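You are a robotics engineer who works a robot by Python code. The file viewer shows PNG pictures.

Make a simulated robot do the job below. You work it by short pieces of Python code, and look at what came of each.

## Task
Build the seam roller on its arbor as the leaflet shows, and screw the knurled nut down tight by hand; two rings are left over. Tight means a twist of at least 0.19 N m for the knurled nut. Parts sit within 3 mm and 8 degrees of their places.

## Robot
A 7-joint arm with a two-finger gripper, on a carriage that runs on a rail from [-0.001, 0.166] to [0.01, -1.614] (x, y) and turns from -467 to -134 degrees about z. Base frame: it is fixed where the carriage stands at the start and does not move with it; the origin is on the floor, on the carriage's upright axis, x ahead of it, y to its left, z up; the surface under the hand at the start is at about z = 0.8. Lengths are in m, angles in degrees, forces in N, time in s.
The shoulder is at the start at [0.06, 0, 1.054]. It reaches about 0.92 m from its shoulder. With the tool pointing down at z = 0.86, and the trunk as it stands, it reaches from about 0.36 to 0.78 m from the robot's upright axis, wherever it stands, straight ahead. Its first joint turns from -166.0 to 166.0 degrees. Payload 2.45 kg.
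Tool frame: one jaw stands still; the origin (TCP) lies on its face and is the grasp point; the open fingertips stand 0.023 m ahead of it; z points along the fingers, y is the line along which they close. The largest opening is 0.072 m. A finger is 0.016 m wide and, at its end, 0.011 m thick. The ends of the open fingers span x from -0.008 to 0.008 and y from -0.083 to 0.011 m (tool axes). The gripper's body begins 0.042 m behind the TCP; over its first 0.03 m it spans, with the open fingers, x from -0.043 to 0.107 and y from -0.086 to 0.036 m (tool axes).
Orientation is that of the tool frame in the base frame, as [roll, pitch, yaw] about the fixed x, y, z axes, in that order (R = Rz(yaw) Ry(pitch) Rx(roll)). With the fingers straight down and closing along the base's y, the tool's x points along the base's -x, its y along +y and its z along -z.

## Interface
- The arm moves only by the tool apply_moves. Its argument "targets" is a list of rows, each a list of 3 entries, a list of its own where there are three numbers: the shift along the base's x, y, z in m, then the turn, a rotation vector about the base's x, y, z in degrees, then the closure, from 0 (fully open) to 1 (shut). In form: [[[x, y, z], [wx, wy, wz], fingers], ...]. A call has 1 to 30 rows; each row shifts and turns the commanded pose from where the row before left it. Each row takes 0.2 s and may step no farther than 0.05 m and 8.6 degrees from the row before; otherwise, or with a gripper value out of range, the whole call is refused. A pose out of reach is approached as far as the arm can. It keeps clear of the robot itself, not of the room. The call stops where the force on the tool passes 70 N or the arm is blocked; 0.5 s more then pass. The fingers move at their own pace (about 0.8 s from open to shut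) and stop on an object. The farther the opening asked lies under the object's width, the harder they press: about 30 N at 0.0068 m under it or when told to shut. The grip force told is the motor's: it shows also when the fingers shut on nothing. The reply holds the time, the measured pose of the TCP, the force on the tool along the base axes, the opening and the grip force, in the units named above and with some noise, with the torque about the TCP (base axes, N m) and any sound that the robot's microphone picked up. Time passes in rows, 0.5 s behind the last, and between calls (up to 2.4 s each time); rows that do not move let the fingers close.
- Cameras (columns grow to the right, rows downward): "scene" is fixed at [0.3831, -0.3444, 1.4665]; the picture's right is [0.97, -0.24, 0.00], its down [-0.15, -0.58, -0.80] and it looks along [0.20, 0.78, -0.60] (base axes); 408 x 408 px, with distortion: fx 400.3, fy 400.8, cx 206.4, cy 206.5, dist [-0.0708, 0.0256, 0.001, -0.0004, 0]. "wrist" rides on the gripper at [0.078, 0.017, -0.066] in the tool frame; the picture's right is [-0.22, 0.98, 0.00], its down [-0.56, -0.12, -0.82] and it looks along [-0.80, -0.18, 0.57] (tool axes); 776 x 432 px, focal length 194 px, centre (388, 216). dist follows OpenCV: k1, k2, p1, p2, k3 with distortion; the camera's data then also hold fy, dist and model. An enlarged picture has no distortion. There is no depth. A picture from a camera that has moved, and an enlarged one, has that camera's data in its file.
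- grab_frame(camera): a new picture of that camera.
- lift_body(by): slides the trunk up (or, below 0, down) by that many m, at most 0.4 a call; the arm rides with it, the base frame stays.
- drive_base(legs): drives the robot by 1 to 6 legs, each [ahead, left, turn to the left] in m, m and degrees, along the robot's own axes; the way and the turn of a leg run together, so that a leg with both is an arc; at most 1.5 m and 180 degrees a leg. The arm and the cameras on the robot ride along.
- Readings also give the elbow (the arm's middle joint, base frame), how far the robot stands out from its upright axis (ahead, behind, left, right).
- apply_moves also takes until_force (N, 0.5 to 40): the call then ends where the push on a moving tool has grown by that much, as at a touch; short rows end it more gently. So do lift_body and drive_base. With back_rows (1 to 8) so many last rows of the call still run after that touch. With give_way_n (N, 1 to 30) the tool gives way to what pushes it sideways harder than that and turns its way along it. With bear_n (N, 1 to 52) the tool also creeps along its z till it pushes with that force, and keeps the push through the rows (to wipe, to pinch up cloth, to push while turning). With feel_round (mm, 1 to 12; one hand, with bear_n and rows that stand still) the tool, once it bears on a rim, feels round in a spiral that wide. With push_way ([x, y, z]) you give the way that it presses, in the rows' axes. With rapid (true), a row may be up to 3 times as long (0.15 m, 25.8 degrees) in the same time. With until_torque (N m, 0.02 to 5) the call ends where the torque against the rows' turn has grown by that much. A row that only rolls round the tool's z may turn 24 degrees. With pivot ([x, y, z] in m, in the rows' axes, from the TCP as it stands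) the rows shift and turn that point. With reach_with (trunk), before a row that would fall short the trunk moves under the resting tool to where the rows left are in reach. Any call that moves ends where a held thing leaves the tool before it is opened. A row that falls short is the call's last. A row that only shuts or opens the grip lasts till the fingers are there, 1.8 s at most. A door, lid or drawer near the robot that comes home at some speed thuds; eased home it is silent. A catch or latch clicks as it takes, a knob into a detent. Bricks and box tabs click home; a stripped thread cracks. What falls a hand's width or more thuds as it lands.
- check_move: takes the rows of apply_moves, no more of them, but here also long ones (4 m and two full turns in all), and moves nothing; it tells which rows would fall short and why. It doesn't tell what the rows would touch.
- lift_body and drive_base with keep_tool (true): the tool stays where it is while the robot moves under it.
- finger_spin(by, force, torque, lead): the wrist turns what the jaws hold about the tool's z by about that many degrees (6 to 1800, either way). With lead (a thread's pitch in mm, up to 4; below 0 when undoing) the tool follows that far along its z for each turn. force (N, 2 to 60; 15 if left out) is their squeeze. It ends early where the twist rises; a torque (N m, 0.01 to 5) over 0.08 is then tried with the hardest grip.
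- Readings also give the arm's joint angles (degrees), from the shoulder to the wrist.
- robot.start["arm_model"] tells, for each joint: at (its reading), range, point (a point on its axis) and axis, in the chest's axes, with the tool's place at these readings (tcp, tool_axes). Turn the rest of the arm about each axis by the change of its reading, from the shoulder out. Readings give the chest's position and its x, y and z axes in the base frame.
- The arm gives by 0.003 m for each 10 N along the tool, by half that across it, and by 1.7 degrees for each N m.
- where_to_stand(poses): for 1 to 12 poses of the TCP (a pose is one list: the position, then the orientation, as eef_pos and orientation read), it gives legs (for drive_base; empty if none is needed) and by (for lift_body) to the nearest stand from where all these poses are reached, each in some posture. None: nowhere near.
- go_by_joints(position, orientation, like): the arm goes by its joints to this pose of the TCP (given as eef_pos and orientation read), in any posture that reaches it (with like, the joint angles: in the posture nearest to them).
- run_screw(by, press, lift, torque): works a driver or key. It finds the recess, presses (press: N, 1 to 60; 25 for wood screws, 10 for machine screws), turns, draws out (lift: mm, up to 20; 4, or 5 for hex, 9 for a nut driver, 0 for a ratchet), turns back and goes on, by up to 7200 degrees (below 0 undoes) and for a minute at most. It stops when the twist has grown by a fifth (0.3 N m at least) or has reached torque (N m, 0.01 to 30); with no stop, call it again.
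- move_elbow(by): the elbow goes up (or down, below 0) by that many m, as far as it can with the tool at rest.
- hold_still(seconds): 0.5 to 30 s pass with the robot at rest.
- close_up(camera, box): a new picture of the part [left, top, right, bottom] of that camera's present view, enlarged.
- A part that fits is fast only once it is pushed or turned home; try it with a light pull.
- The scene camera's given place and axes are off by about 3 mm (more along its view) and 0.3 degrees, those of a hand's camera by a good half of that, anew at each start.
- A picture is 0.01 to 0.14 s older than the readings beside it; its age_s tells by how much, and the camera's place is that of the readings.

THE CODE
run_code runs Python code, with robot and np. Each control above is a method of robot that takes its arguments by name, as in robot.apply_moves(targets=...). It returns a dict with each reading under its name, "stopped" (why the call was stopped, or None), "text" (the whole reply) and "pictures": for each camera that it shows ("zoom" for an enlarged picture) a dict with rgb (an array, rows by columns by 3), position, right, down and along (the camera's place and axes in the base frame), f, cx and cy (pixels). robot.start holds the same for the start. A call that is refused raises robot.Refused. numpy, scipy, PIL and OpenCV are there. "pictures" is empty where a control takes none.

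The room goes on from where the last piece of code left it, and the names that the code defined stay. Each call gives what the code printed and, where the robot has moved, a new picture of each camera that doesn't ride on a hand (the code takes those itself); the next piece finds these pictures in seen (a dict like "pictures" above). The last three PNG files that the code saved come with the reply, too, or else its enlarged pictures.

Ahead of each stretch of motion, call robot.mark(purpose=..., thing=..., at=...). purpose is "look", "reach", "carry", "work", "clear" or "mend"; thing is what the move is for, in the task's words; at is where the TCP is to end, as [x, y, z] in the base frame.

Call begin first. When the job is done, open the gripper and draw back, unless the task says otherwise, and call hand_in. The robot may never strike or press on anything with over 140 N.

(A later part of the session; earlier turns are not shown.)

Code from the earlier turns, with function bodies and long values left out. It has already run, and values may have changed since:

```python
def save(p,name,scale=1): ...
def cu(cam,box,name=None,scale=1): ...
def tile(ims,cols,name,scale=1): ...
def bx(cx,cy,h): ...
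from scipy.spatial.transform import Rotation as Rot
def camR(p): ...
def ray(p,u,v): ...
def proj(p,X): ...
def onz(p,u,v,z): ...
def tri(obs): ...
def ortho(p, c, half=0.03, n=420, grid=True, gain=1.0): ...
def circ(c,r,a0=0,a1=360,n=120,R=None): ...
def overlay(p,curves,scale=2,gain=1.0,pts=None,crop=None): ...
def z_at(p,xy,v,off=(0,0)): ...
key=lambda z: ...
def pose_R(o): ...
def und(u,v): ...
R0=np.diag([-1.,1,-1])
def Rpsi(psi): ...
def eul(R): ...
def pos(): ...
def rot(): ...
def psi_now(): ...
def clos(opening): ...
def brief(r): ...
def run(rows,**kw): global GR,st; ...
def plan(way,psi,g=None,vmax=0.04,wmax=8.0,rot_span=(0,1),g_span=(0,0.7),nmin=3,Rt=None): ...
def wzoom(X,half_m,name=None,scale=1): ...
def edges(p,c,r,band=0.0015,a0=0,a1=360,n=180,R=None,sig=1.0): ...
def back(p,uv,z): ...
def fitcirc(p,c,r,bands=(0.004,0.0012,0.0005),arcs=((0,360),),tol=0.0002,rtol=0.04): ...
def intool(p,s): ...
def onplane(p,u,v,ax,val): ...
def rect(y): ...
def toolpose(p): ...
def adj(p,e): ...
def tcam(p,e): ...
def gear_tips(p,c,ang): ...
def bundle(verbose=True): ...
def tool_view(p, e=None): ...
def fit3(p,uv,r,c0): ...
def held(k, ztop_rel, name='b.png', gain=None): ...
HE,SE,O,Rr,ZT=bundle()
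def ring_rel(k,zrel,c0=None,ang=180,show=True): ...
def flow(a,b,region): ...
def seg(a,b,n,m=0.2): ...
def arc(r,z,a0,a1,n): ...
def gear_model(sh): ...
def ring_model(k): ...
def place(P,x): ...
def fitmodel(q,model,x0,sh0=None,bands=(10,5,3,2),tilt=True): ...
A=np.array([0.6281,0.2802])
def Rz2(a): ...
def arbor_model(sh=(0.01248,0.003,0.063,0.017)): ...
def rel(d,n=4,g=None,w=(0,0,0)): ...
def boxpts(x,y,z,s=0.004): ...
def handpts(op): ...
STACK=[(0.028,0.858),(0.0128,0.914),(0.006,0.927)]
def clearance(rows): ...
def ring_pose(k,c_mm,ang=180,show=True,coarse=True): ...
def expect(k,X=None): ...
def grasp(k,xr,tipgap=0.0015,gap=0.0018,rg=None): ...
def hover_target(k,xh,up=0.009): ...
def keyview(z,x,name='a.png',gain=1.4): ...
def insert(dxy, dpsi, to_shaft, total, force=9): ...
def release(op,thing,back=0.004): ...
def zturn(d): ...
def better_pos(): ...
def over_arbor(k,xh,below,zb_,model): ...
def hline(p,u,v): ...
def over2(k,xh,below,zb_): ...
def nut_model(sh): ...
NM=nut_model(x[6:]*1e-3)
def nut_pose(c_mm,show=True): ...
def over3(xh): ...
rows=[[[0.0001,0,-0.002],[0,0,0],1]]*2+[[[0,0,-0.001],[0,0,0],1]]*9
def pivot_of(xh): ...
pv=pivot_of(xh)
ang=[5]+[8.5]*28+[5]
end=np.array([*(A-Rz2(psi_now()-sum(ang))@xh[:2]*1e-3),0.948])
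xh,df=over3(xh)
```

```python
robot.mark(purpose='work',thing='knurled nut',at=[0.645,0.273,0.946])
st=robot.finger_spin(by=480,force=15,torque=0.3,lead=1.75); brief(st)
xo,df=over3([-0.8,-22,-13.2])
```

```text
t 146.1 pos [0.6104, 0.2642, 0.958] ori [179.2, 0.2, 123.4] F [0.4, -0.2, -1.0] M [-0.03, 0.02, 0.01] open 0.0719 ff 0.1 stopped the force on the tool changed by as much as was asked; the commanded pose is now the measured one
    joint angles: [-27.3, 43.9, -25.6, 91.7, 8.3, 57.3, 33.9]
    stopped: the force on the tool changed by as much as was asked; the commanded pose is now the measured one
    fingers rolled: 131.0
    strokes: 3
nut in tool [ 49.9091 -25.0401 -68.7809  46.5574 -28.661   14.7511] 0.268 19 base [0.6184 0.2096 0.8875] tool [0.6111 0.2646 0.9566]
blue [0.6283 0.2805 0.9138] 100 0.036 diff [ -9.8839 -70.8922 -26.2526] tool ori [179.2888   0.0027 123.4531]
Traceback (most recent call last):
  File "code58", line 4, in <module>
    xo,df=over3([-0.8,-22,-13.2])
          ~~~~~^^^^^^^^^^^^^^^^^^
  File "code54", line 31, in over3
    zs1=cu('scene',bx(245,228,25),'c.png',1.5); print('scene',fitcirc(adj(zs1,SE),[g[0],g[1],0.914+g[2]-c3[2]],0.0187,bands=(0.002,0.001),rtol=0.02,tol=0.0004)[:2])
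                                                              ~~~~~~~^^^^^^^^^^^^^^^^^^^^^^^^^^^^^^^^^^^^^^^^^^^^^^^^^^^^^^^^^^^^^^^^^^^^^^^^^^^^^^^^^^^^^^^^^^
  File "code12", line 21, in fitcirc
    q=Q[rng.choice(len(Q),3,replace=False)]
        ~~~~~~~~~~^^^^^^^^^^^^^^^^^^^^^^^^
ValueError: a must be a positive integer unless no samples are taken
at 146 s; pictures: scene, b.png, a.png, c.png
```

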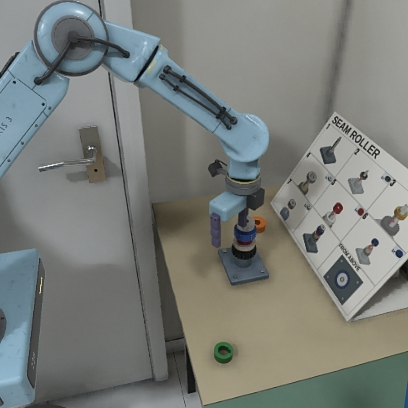

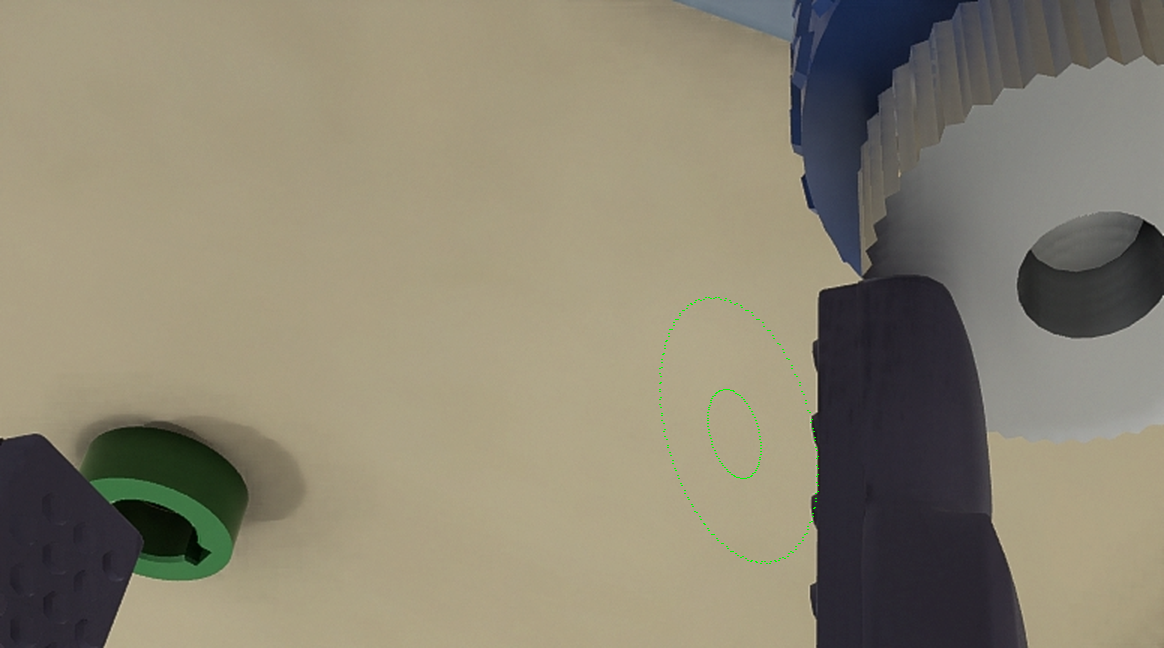

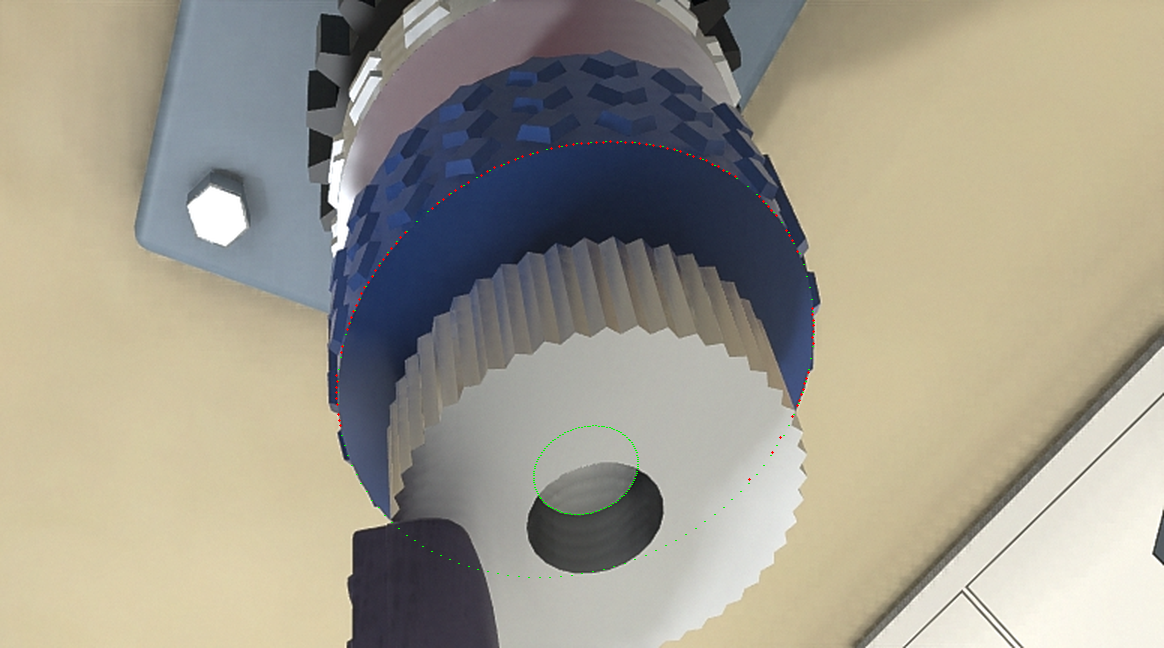

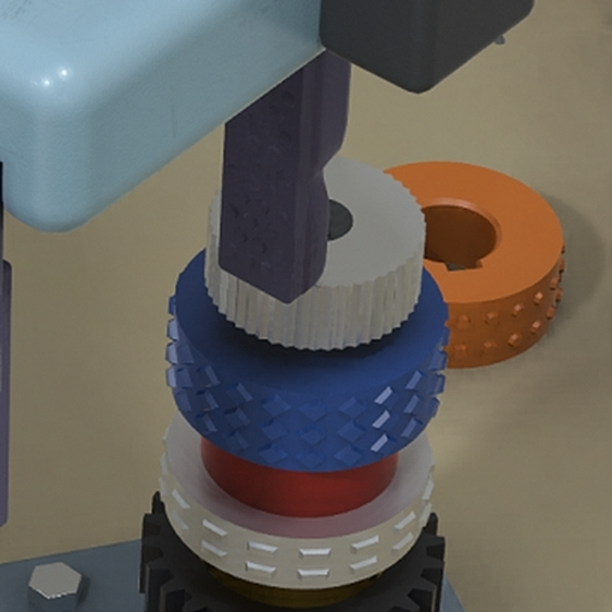

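```python
print(st['text'])
e=expect('nut',np.array([*A,0.934])); print(e)
xo,df=over3(e)
save(robot.grab_frame(camera='wrist')['pictures']['wrist'],'a.png',1.6)
```

```text
time_s: 146.1
eef_pos: [0.6104, 0.2642, 0.958]
orientation: [179.2, 0.2, 123.4]
force: [0.4, -0.2, -1.0]
moment: [-0.03, 0.02, 0.01]
opening: 0.0719
finger_force: 0.1
joint angles: [-27.3, 43.9, -25.6, 91.7, 8.3, 57.3, 33.9]
elbow: [0.3386, 0.2841, 1.3219]
trunk travel left (down, up): [-0.536, 0.054]
robot x, y, heading: [-0.0037, 0.1572, 0.1]
stands out: [0.667, 0.228, 0.229, 1.981]
chest position: [-0.0001, 0.1564, 1.0537]
chest axes: [[1.0, 0.0, 0.0], [0.0, 1.0, 0.0], [0.0, 0.0, 1.0]]
stopped: the force on the tool changed by as much as was asked; the commanded pose is now the measured one
fingers rolled: 131.0
strokes: 3
[ -3.657   22.5127 -22.8793]
nut in tool [ -3.8392  22.8095 -23.1122  -0.6428   0.1326  -6.043 ] 0.175 253 base [0.6282 0.2805 0.9338] tool [0.6111 0.2646 0.9566]
blue [0.6283 0.2805 0.9139] 103 0.039 diff [-0.0332 -0.0303 19.8539] tool ori [179.2888   0.0027 123.4531]
scene (array([0.6283, 0.2798, 0.9339]), np.float64(0.018531144894624818))
at 146 s; pictures: b.png, c.png, a.png
```

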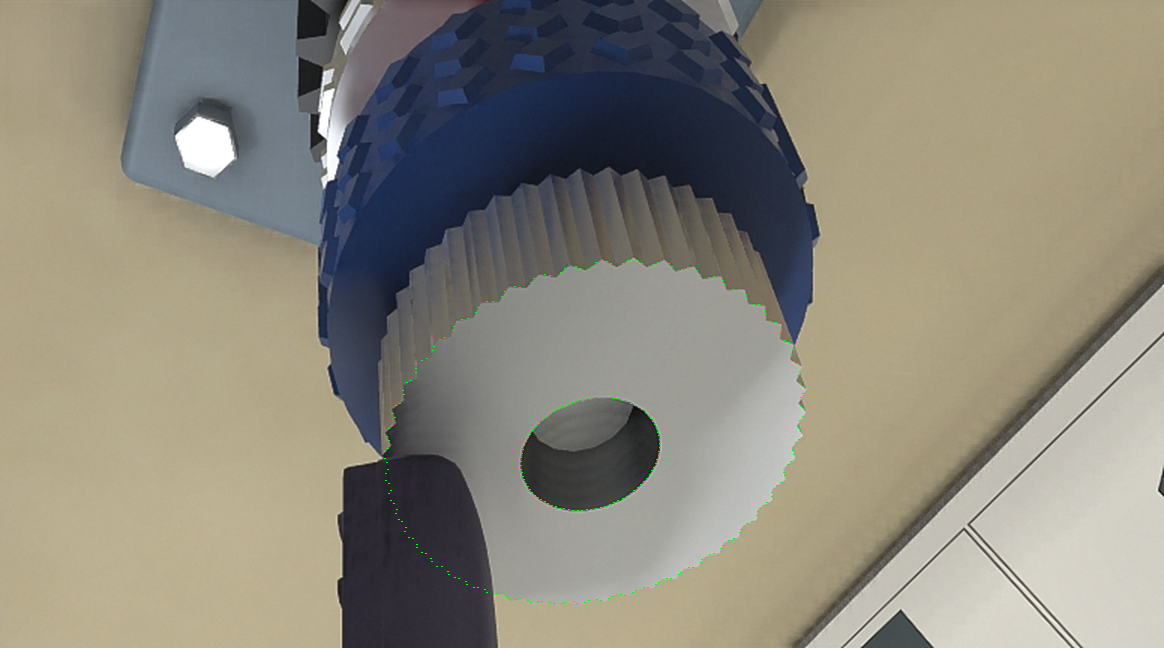

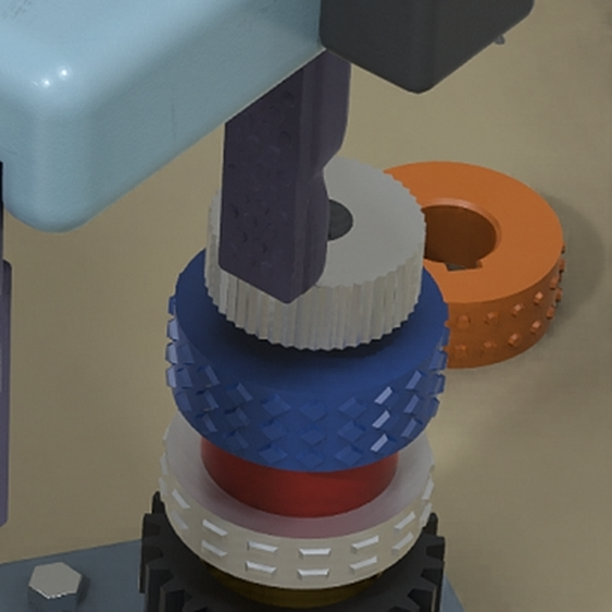

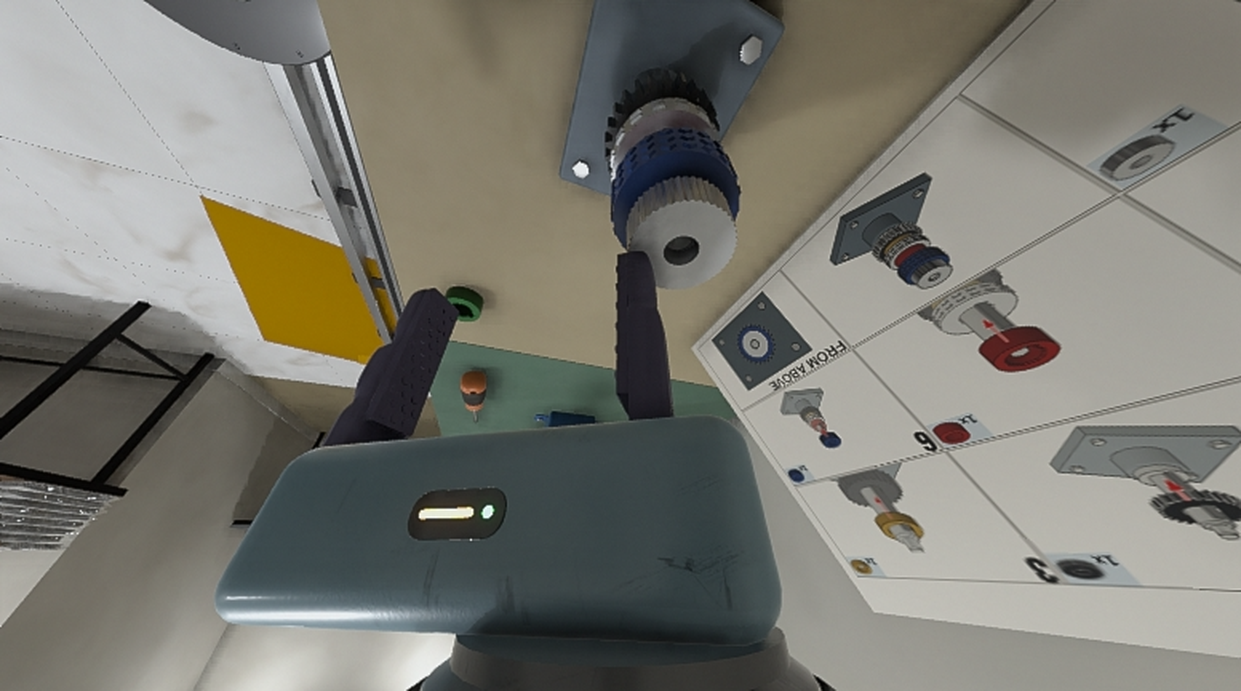

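```python
STACK.append((0.019,0.934))
GR=0.0
t,Rc=toolpose(robot.grab_frame(camera='wrist')['pictures']['wrist'])
Rm=Rot.from_matrix(np.array([Rc,rot()])).mean().as_matrix()
ps0=psi_now(); ps1=125.0
nut_c=np.array([*A,0.9338]); p0=nut_c-Rm@R0@(xo[:3]*1e-3); st['eef_pos']=list(p0); print(p0,ps0)
offs=np.array([0,-0.0235]); c0=p0[:2]+Rz2(ps0)@offs
n=24; v=np.minimum(np.minimum(np.arange(1,n+1),np.arange(n,0,-1))/2.0,1); v[0]=0; v[1]=0.4; s=np.r_[0,np.cumsum(v)]/v.sum()
sm=lambda x:(lambda u:u*u*(3-2*u))(np.clip(x,0,1))
Ps=[];Rs=[];gs=[]
tilt=Rot.from_matrix(Rm@Rpsi(ps0).T).as_rotvec()
for i in range(n+1):
    ps=ps0+(ps1-ps0)*s[i]; c=c0+(A-c0)*sm((i-2)/11)
    z=p0[2]+0.009*sm(i/3)+(0.9338+0.0128-p0[2]-0.009)*sm((i-15)/9)
    Ps.append([*(c-Rz2(ps)@offs),z]); Rs.append(Rot.from_rotvec(tilt*(1-sm((i-2)/8))).as_matrix()@Rpsi(ps)); gs.append(clos(0.048)*sm((i-10)/6))
Ps=np.array(Ps)
rows=[[list(map(float,Ps[i+1]-Ps[i])),list(map(float,Rot.from_matrix(Rs[i+1]@Rs[i].T).as_rotvec(degrees=True))),float(gs[i+1])] for i in range(n)]
print(max(np.linalg.norm(r[1]) for r in rows),robot.check_move(targets=rows)['text'],clearance(rows))
robot.mark(purpose='mend',thing='knurled nut',at=[float(a) for a in Ps[-1]])
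run(rows+[[[0,0,0],[0,0,0],rows[-1][2]]])
xo,df=over3(expect('nut',nut_c))
```

```text
[0.6109 0.2643 0.9566] -56.599999999999994
8.292237442922389 every row is in reach {'arbor': 0.0004, 'leaf': 0.158, 'wall': 0.2018, 'table': 0.1235}
t 151.2 pos [0.6093, 0.2657, 0.9467] ori [-179.9, -0.1, -54.9] F [-0.2, 0.6, -0.1] M [0.03, -0.01, 0.01] open 0.0497 ff 0.0 stopped None
    joint angles: [2.6, 44.3, 21.8, 92.0, -35.3, 55.6, -112.5]
    joints allow a turn about the tool's z of: [360.0, -70.0]
nut in tool [ -0.0596 -23.6249 -12.1909   0.1166  -0.102   -0.3415] 0.006 277 base [0.6284 0.2787 0.9342] tool [0.6091 0.2652 0.9464]
blue [0.6283 0.2792 0.9139] 111 0.039 diff [ 0.091  -0.5356 20.2483] tool ori [-179.9886   -0.2379  -54.8268]
scene (array([0.6281, 0.2794, 0.9342]), np.float64(0.018525045986161507))
at 151 s; pictures: scene, b.png, a.png, c.png
```

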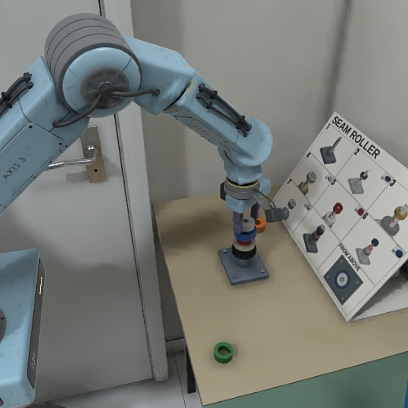

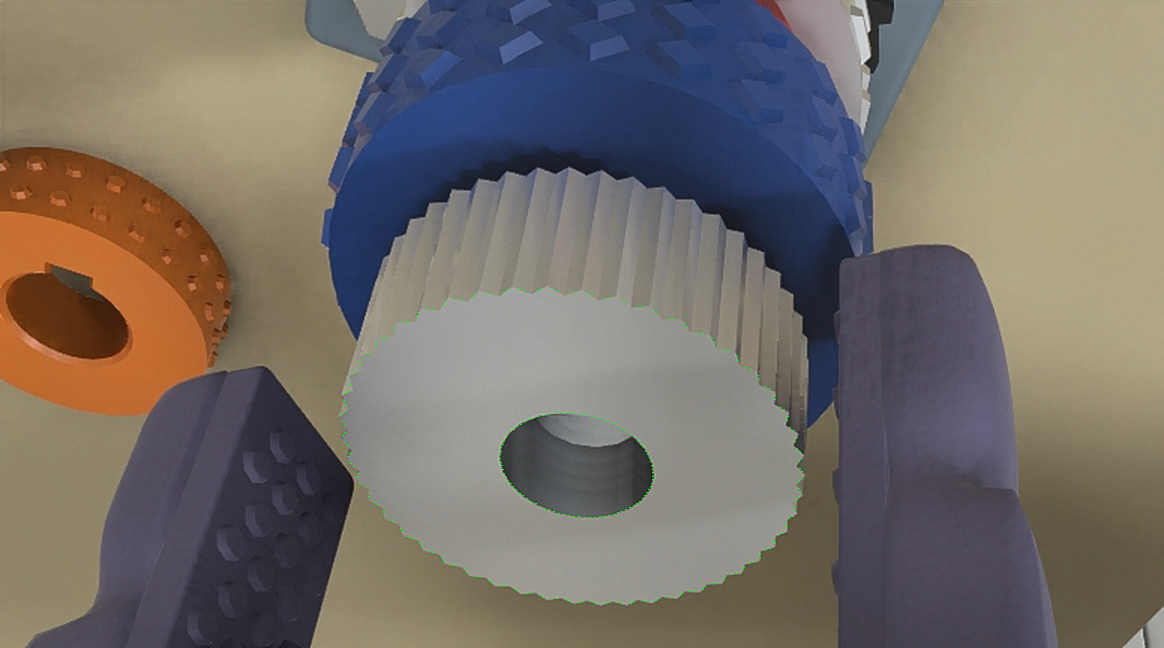

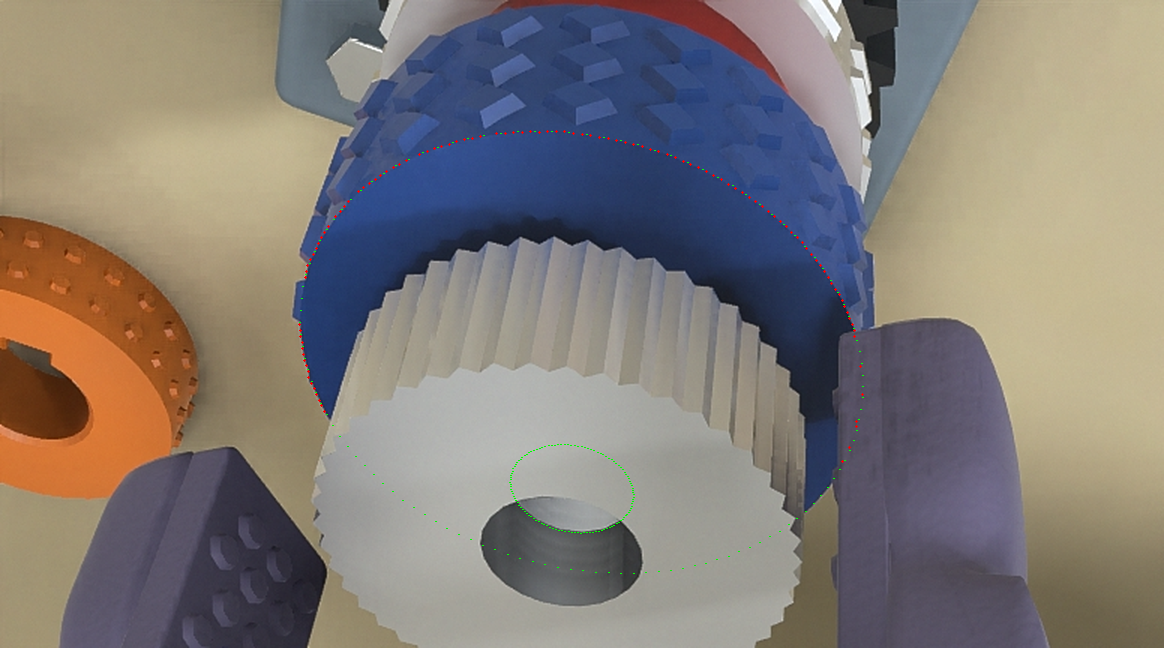

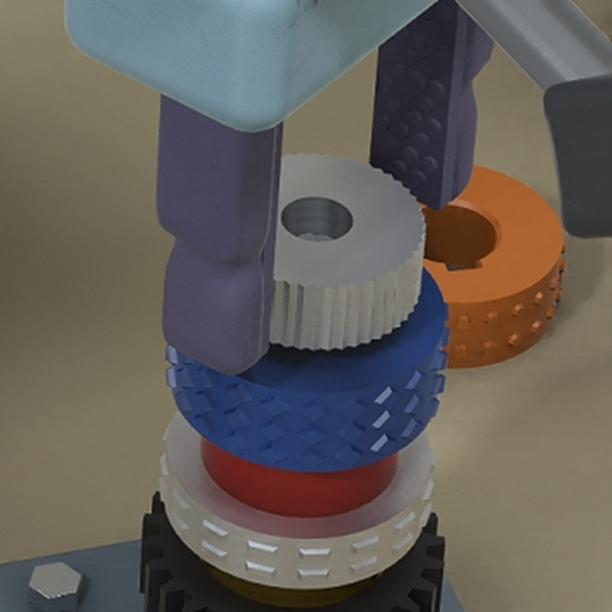

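```python
def nut_height():
    z=cu('scene',bx(245,228,20)); q=adj(z,SE)
    c=fitcirc(q,[*A,NZ],0.00628,bands=(0.002,0.0008,0.0004),rtol=0.05,tol=0.00015)[0]
    d=c-q['position']; u=np.array([0.6280,0.2799])-c[:2]; return (c+d*(u@d[:2])/(d[:2]@d[:2]))[2],z
NZ=0.9338; NZ,_=nut_height(); print('nut top',NZ)
def regrip(xo,g=1.0,zrel=-12.8):
    d=np.array([xo[0]*1e-3,xo[1]*1e-3+0.0183,(xo[2]-zrel)*1e-3]); d[:2]=Rz2(psi_now())@d[:2]
    run([[d*0.55,[0,0,0],clos(0.043)],[d*0.45,[0,0,0],clos(0.040)],[[0,0,0],[0,0,0],g]])
def stroke(xh,ang,tq=0.2):
    end=np.array([*(A-Rz2(psi_now()-sum(ang))@xh[:2]*1e-3),pos()[2]-sum(ang)/360*0.00175])
    robot.mark(purpose='work',thing='knurled nut',at=[float(a) for a in end])
    return run([[[0,0,-a/360*0.00175],[0,0,-a],GR] for a in ang],pivot=pivot_of(xh),until_torque=tq)
robot.mark(purpose='reach',thing='knurled nut',at=[0.613,0.269,0.9466])
regrip(xo+[0.3,-0.1,-0.4,0,0,0])
xh,_=nut_pose([0,-18.3,-12.8],show=False)
stroke(xh,[5]+[8.5]*28+[5])
xh,df=over3(xh); NZ-=0.0012; NZ,_=nut_height(); print('nut top',NZ)
```

```text
nut top 0.9338259313503086
t 152.4 pos [0.6131, 0.2698, 0.9461] ori [-179.9, 0.0, -54.9] F [0.2, 0.4, -0.4] M [0.02, -0.02, -0.02] open 0.0367 ff 29.9 stopped None
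    joint angles: [2.2, 44.8, 21.7, 90.9, -35.4, 56.3, -112.5]
    joints allow a turn about the tool's z of: [360.0, -70.0]
nut in tool [ -0.5165 -18.5697 -12.006    0.0475  -0.0775   0.0659] 0.018 244 base [0.6293 0.2801 0.9322] tool [0.6137 0.2699 0.9441]
t 158.8 pos [0.642, 0.2699, 0.9447] ori [-180.0, 0.0, 56.8] F [-2.0, 0.5, -0.4] M [0.01, -0.06, 0.03] open 0.0367 ff 30.2 stopped None
    joint angles: [-34.9, 53.9, -42.9, 82.9, 20.9, 69.4, 87.0]
    joints allow a turn about the tool's z of: [150.0, -310.0]
nut in tool [ -0.5554 -18.5301 -12.0529   0.1008  -0.0557   0.6806] 0.197 251 base [0.6287 0.2796 0.9328] tool [0.6439 0.2689 0.9448]
blue [0.6284 0.2795 0.9139] 115 0.037 diff [ 0.3485  0.0864 18.9273] tool ori [-179.947    -0.1296   56.7085]
scene (array([0.6278, 0.2796, 0.9329]), np.float64(0.018655101925484825))
nut top 0.932618324295691
at 159 s; pictures: scene, b.png, a.png, c.png
```

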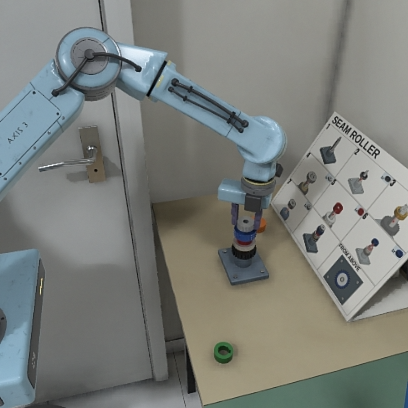

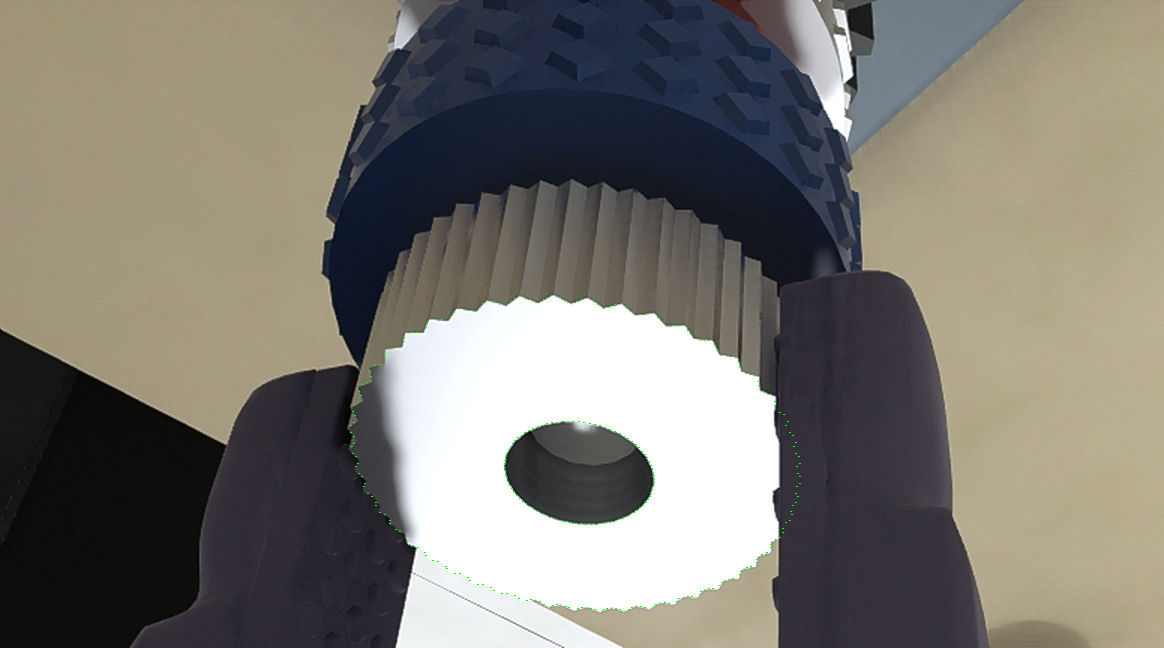

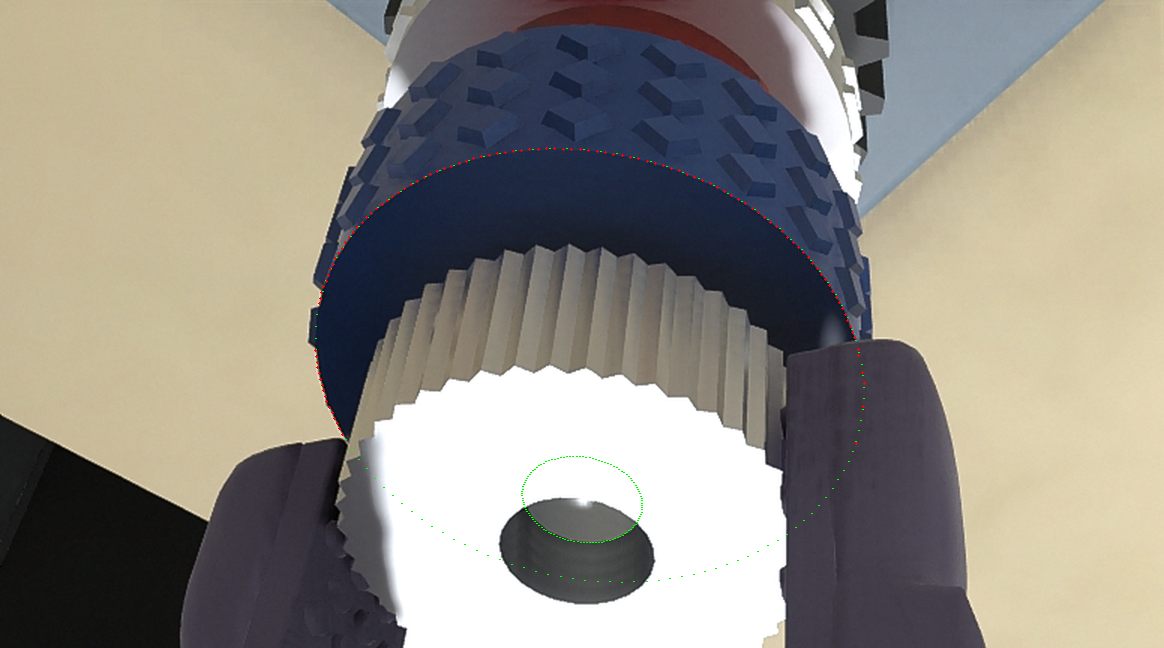

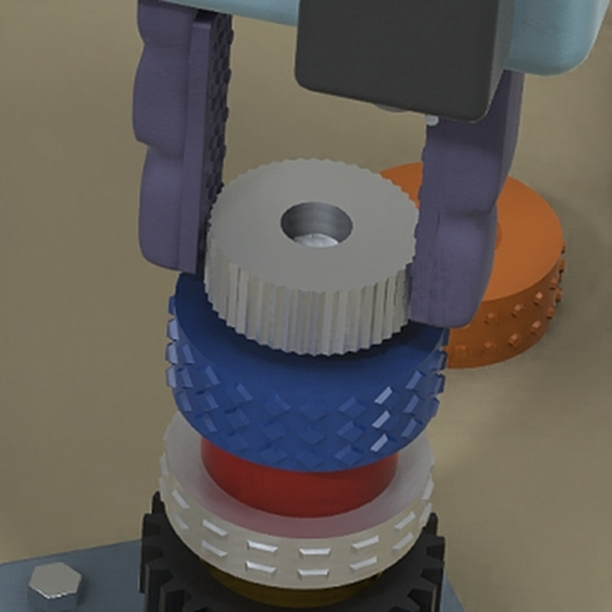

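```python
def backswing(xh,deg=248):
    ps=psi_now(); o=np.array([0,-0.0238]); sh=np.r_[Rz2(ps)@(xh[:2]*1e-3-o),0]; pv=[*map(float,Rz2(ps)@o),-0.02]
    n=int(np.ceil(deg/14.5))+2; v=np.minimum(np.minimum(np.arange(1,n+1),np.arange(n,0,-1))/3.0,1); v=v/v.sum()*deg; g=clos(0.048)
    rows=[[[0,0,0],[0,0,0],g],[sh*0.6,[0,0,0],g]]+[[sh*(0.4 if i==0 else 0),[0,0,a],g] for i,a in enumerate(v)]
    robot.mark(purpose='reach',thing='knurled nut',at=[*map(float,A-Rz2(ps+deg)@np.array([0,-0.0184])),float(pos()[2])])
    return run(rows,pivot=pv,rapid=True)
def cycle(xh):
    global NZ
    backswing(xh); assert st['stopped'] is None and np.linalg.norm(st['force'])<4
    xo,_=nut_pose([0,-23.8,xh[2]],show=False); assert abs(xo[0])<4 and abs(xo[1]+23.8)<4 and abs(xo[2]-xh[2])<3
    regrip(xo+[0.2,0.1,-0.2,0,0,0]); assert st['stopped'] is None
    xh,_=nut_pose([0,-18.4,-12.6],show=False); assert abs(xh[0])<3 and abs(xh[1]+18.4)<1
    stroke(xh,[5]+[8.5]*28+[5])
    NZ-=0.0012; NZ,z=nut_height(); print('nut top',NZ); save(z,'a.png',1.5)
    return xh
xh=cycle(xh)
```

```text
t 163.9 pos [0.6073, 0.267, 0.9466] ori [-179.9, 0.1, -54.7] F [-0.5, -0.2, -0.4] M [-0.01, -0.01, 0.0] open 0.0476 ff 0.0 stopped None
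    joint angles: [3.0, 44.3, 22.4, 92.0, -35.7, 55.8, -112.3]
    joints allow a turn about the tool's z of: [360.0, -70.0]
nut in tool [ -1.6379 -23.4536 -13.3317  -0.0108   0.0862  -0.3367] 0.014 274 base [0.6294 0.2802 0.9331] tool [0.6092 0.268  0.9464]
t 165.1 pos [0.6139, 0.2683, 0.9451] ori [-179.8, 0.1, -55.1] F [0.9, 0.3, 0.1] M [0.02, 0.04, 0.02] open 0.0373 ff 30.1 stopped None
    joint angles: [2.7, 45.0, 22.2, 90.7, -35.8, 56.6, -112.5]
    joints allow a turn about the tool's z of: [360.0, -70.0]
nut in tool [  1.2481 -18.733  -12.6298   0.0284   0.1419  -0.0806] 0.182 248 base [0.6289 0.2789 0.9329] tool [0.6143 0.2672 0.9455]
t 171.5 pos [0.6447, 0.2698, 0.9451] ori [-179.9, 0.1, 56.6] F [-1.5, -0.5, 0.6] M [0.0, 0.01, 0.06] open 0.0373 ff 29.7 stopped None
    joint angles: [-35.3, 54.5, -43.6, 82.5, 21.4, 69.9, 86.7]
    joints allow a turn about the tool's z of: [150.0, -310.0]
nut top 0.9314342883323812
at 171 s; pictures: scene, a.png
```

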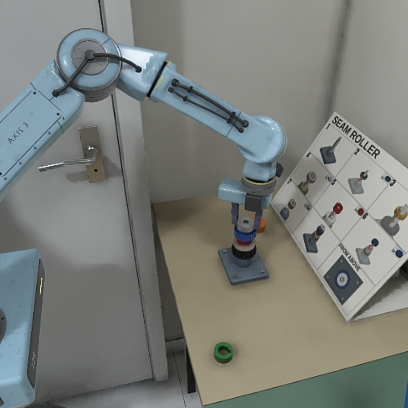

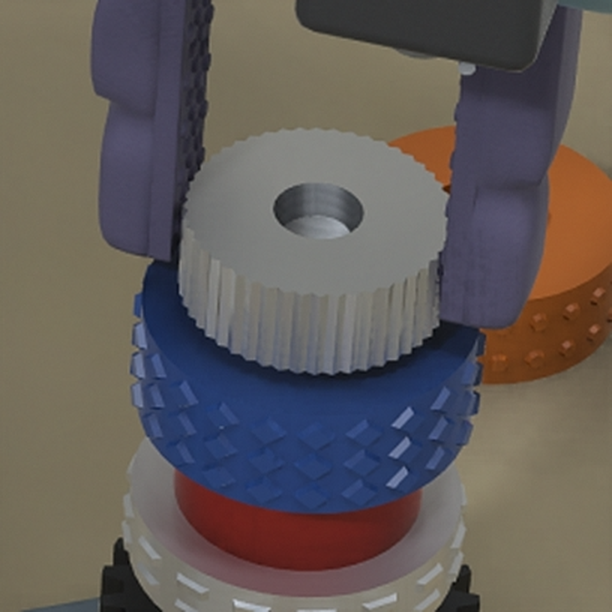

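```python
def regrip(xo,g=1.0,zrel=-12.8):
    d=np.array([xo[0]*0.4e-3,(xo[1]*0.5-23.8*0.5)*1e-3+0.0185,(xo[2]-zrel)*0.5e-3]); d[:2]=Rz2(psi_now())@d[:2]
    run([[d*0.55,[0,0,0],clos(0.043)],[d*0.45,[0,0,0],clos(0.040)],[[0,0,0],[0,0,0],g]])
for i in range(2):
    xh=cycle(xh)
    if st['stopped']: break
```

```text
t 176.6 pos [0.6084, 0.2648, 0.9448] ori [-179.7, 0.0, -54.9] F [0.3, -1.0, -0.4] M [-0.02, 0.01, 0.01] open 0.0481 ff 0.1 stopped None
    joint angles: [2.4, 44.2, 21.4, 92.3, -34.8, 55.0, -112.4]
    joints allow a turn about the tool's z of: [360.0, -70.0]
nut in tool [ -1.4344 -24.0094 -13.0139   0.2033  -0.0508  -0.7887] 0.178 278 base [0.6291 0.2798 0.9311] tool [0.6086 0.2671 0.9441]
t 177.8 pos [0.6133, 0.2692, 0.9442] ori [-180.0, 0.2, -54.9] F [-2.2, -0.2, -0.3] M [-0.02, 0.05, -0.04] open 0.0369 ff 30.0 stopped None
    joint angles: [2.0, 44.9, 21.3, 90.8, -35.0, 56.2, -112.9]
    joints allow a turn about the tool's z of: [360.0, -70.0]
nut in tool [ -0.1162 -18.5022 -12.1655  -0.0006   0.0546  -0.7954] 0.17 248 base [0.6284 0.2777 0.9313] tool [0.6132 0.2672 0.9435]
t 184.2 pos [0.6434, 0.2702, 0.943] ori [-179.9, 0.2, 57.1] F [-3.6, -2.0, -0.4] M [-0.06, -0.01, 0.13] open 0.0369 ff 29.8 stopped None
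    joint angles: [-35.2, 54.4, -43.4, 82.7, 21.2, 69.8, 86.5]
    joints allow a turn about the tool's z of: [150.0, -310.0]
nut top 0.9302228210404686
t 189.2 pos [0.6078, 0.2668, 0.9447] ori [-179.9, -0.1, -55.0] F [0.1, 0.1, -0.1] M [-0.03, 0.0, 0.0] open 0.0476 ff 0.1 stopped None
    joint angles: [2.4, 44.3, 21.4, 92.1, -35.0, 55.3, -112.3]
    joints allow a turn about the tool's z of: [360.0, -70.0]
nut in tool [ -0.097  -23.7723 -14.1734   0.0423  -0.1169  -2.5711] 0.01 277 base [0.6277 0.2787 0.9298] tool [0.6082 0.2652 0.944 ]
t 190.4 pos [0.6133, 0.2693, 0.9454] ori [-180.0, -0.1, -55.1] F [0.8, 1.1, 0.0] M [0.0, -0.02, 0.0] open 0.0366 ff 29.9 stopped None
    joint angles: [2.0, 45.0, 21.3, 90.8, -35.2, 56.1, -112.5]
    joints allow a turn about the tool's z of: [360.0, -70.0]
nut in tool [  0.41   -18.2948 -13.881   -0.0053  -0.0899  -2.4459] 0.177 245 base [0.629  0.2791 0.93  ] tool [0.6142 0.2683 0.9439]
t 197.2 pos [0.6436, 0.2719, 0.9433] ori [-179.9, 0.2, 56.8] F [-1.8, -2.1, 0.6] M [0.06, -0.01, 0.05] open 0.036 ff 29.9 stopped None
    joint angles: [-35.3, 54.5, -43.5, 82.8, 21.4, 69.6, 86.6]
    joints allow a turn about the tool's z of: [150.0, -310.0]
nut top 0.9290176424027186
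at 197 s; pictures: scene, a.png
```

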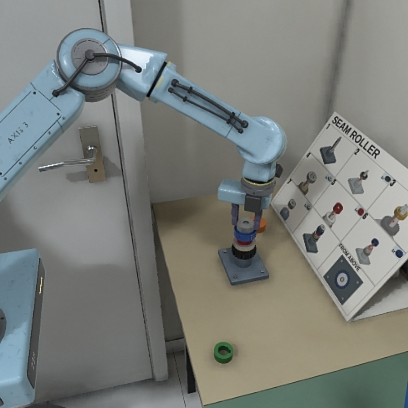

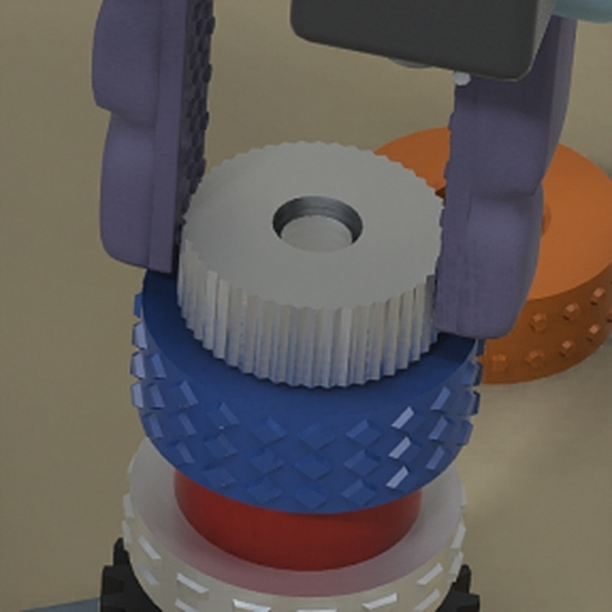

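```python
def twist(s=None):
    s=st if s is None else s; r=pivot_of(xh); F=s['force']; return s['moment'][2]-(r[0]*F[1]-r[1]*F[0])
backswing(xh); assert st['stopped'] is None and np.linalg.norm(st['force'])<4
xo,_=nut_pose([0,-23.8,xh[2]],show=False); assert abs(xo[0])<4 and abs(xo[1]+23.8)<4 and abs(xo[2]-xh[2])<3
regrip(xo+[0.2,0.1,-0.2,0,0,0],zrel=-11.5)
xh,_=nut_pose([0,-18.4,-12.8],show=False); assert abs(xh[0])<3 and abs(xh[1]+18.4)<1
stroke(xh,[5]+[8.5]*15+[7,6,5]+[4]*11,tq=0.15); print('twist',twist(),'psi',psi_now())
xh,df=over3(xh)
```

```text
t 202.2 pos [0.6091, 0.2664, 0.9452] ori [-179.9, -0.2, -54.7] F [-0.3, -0.3, -0.6] M [-0.02, -0.02, 0.01] open 0.0481 ff 0.0 stopped None
    joint angles: [2.4, 44.2, 21.5, 92.1, -35.1, 55.4, -112.5]
    joints allow a turn about the tool's z of: [360.0, -70.0]
nut in tool [ -0.4913 -24.0247 -15.8161   0.0468  -0.2081  -2.0292] 0.184 277 base [0.6283 0.2783 0.9288] tool [0.6083 0.2649 0.9446]
t 203.2 pos [0.6131, 0.2679, 0.941] ori [-179.9, -0.1, -55.2] F [-0.3, 0.9, 0.6] M [0.01, -0.01, 0.04] open 0.0372 ff 29.7 stopped None
    joint angles: [1.9, 45.0, 21.3, 90.9, -35.2, 55.9, -112.2]
    joints allow a turn about the tool's z of: [360.0, -70.0]
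nut in tool [ -0.4646 -18.6455 -12.7331  -0.0112  -0.1296  -1.9683] 0.171 253 base [0.6278 0.2805 0.9292] tool [0.6122 0.2703 0.9419]
t 205.1 pos [0.6108, 0.2831, 0.9427] ori [179.9, 0.0, -101.8] F [0.5, -1.5, 0.9] M [0.02, 0.0, -0.11] open 0.0361 ff 29.7 stopped stopped in row 8: the torque grew by the amount asked; the commanded pose is now the measured one
    joint angles: [-6.1, 43.8, 10.7, 90.8, -24.5, 54.1, -71.6]
    joints allow a turn about the tool's z of: [360.0, -120.0]
    stopped in row 8: the torque grew by the amount asked; the commanded pose is now the measured one
twist -0.08489920834487005 psi 78.19999999999999
nut in tool [  0.3505 -18.3603 -12.8093  -0.0816  -0.073   -3.8989] 0.197 240 base [0.6283 0.2794 0.9274] tool [0.6103 0.2828 0.9402]
blue [0.6284 0.2797 0.9124] 92 0.045 diff [-0.098  -0.3475 14.9588] tool ori [ 179.9507   -0.0805 -101.8117]
scene (array([0.6278, 0.2798, 0.929 ]), np.float64(0.018689999245305153))
at 205 s; pictures: scene, b.png, a.png, c.png
```

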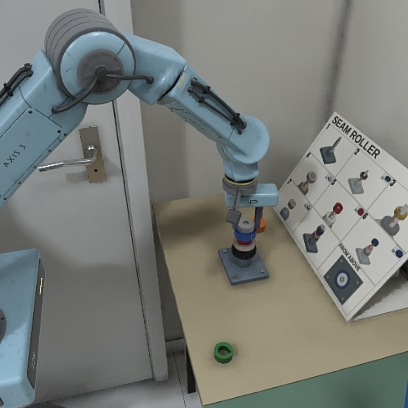

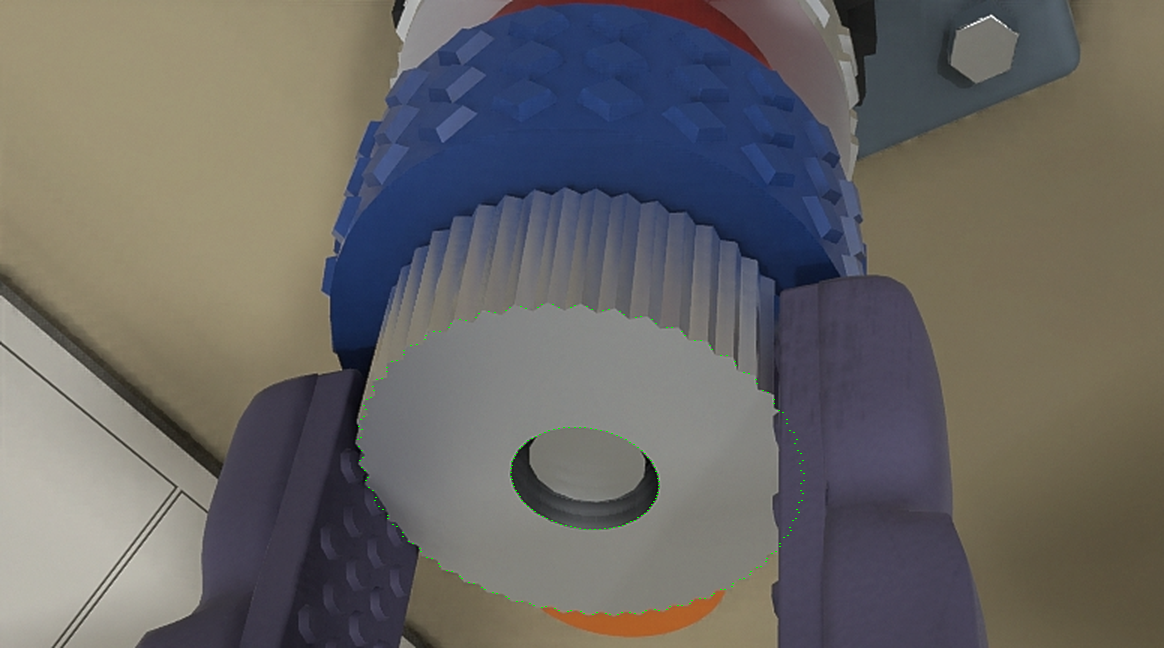

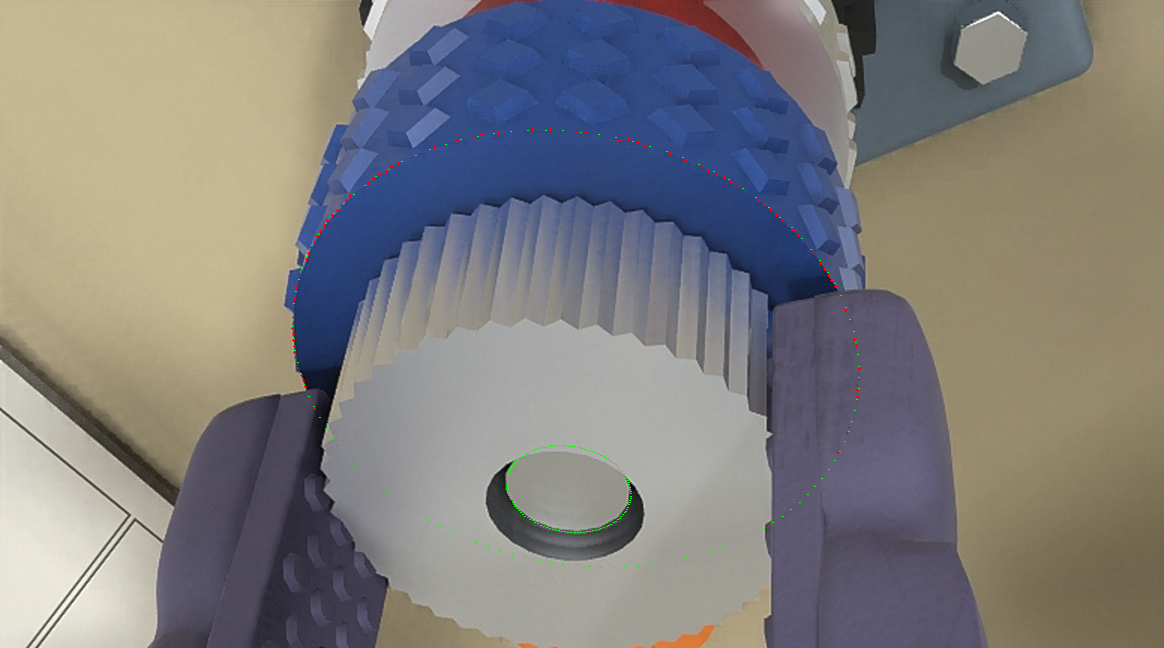

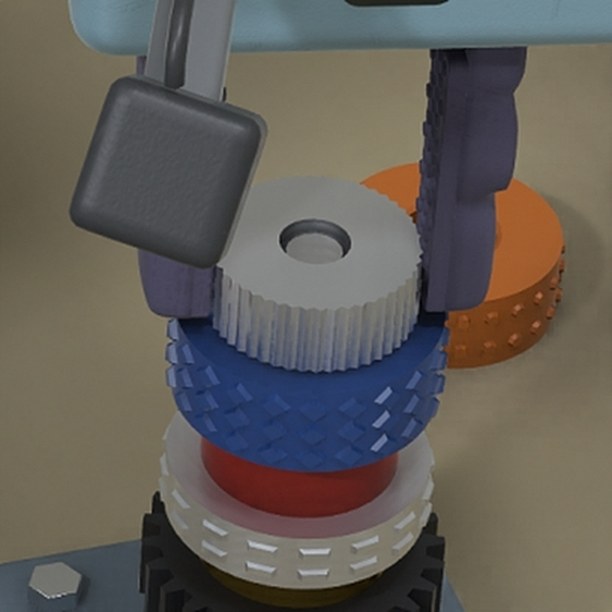

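```python
NZ,z=nut_height(); print('nut top',NZ)
zs=cu('scene',bx(245,233,13)); q=adj(zs,SE)
c=fitcirc(q,[*A,0.914],0.024,bands=(0.001,0.0005),arcs=((170,330),),rtol=0.01,tol=0.00015); print(c[:2],len(c[2]))
overlay(q,[],2.4,1.5).save('a.png')
zw=cu('wrist',[325,135,385,170]); q=tool_view(zw)
overlay(q,[place(NM[0][:-90]-[0,0,0.014],xh)],1.8,1.5).save('b.png')
zw2=cu('wrist',[325,165,385,205]); q=tool_view(zw2)
ct,r,uv,sd=fitcirc(q,xh[:3]*1e-3-[0,0,0.002],0.005,bands=(0.001,0.0005),arcs=((-110,80),),rtol=0.05,tol=0.0001); print('stud',ct*1e3,r,len(uv),'nut',xh)
```

```text
nut top 0.9287931084545036
(array([0.6279, 0.2799, 0.914 ]), np.float64(0.023870278531300027)) 87
stud [  0.1909 -18.2505 -14.8093] 0.004978697178082466 125 nut [  0.3505 -18.3603 -12.8093  -0.0816  -0.073   -3.8989]
at 205 s; pictures: a.png, b.png
```

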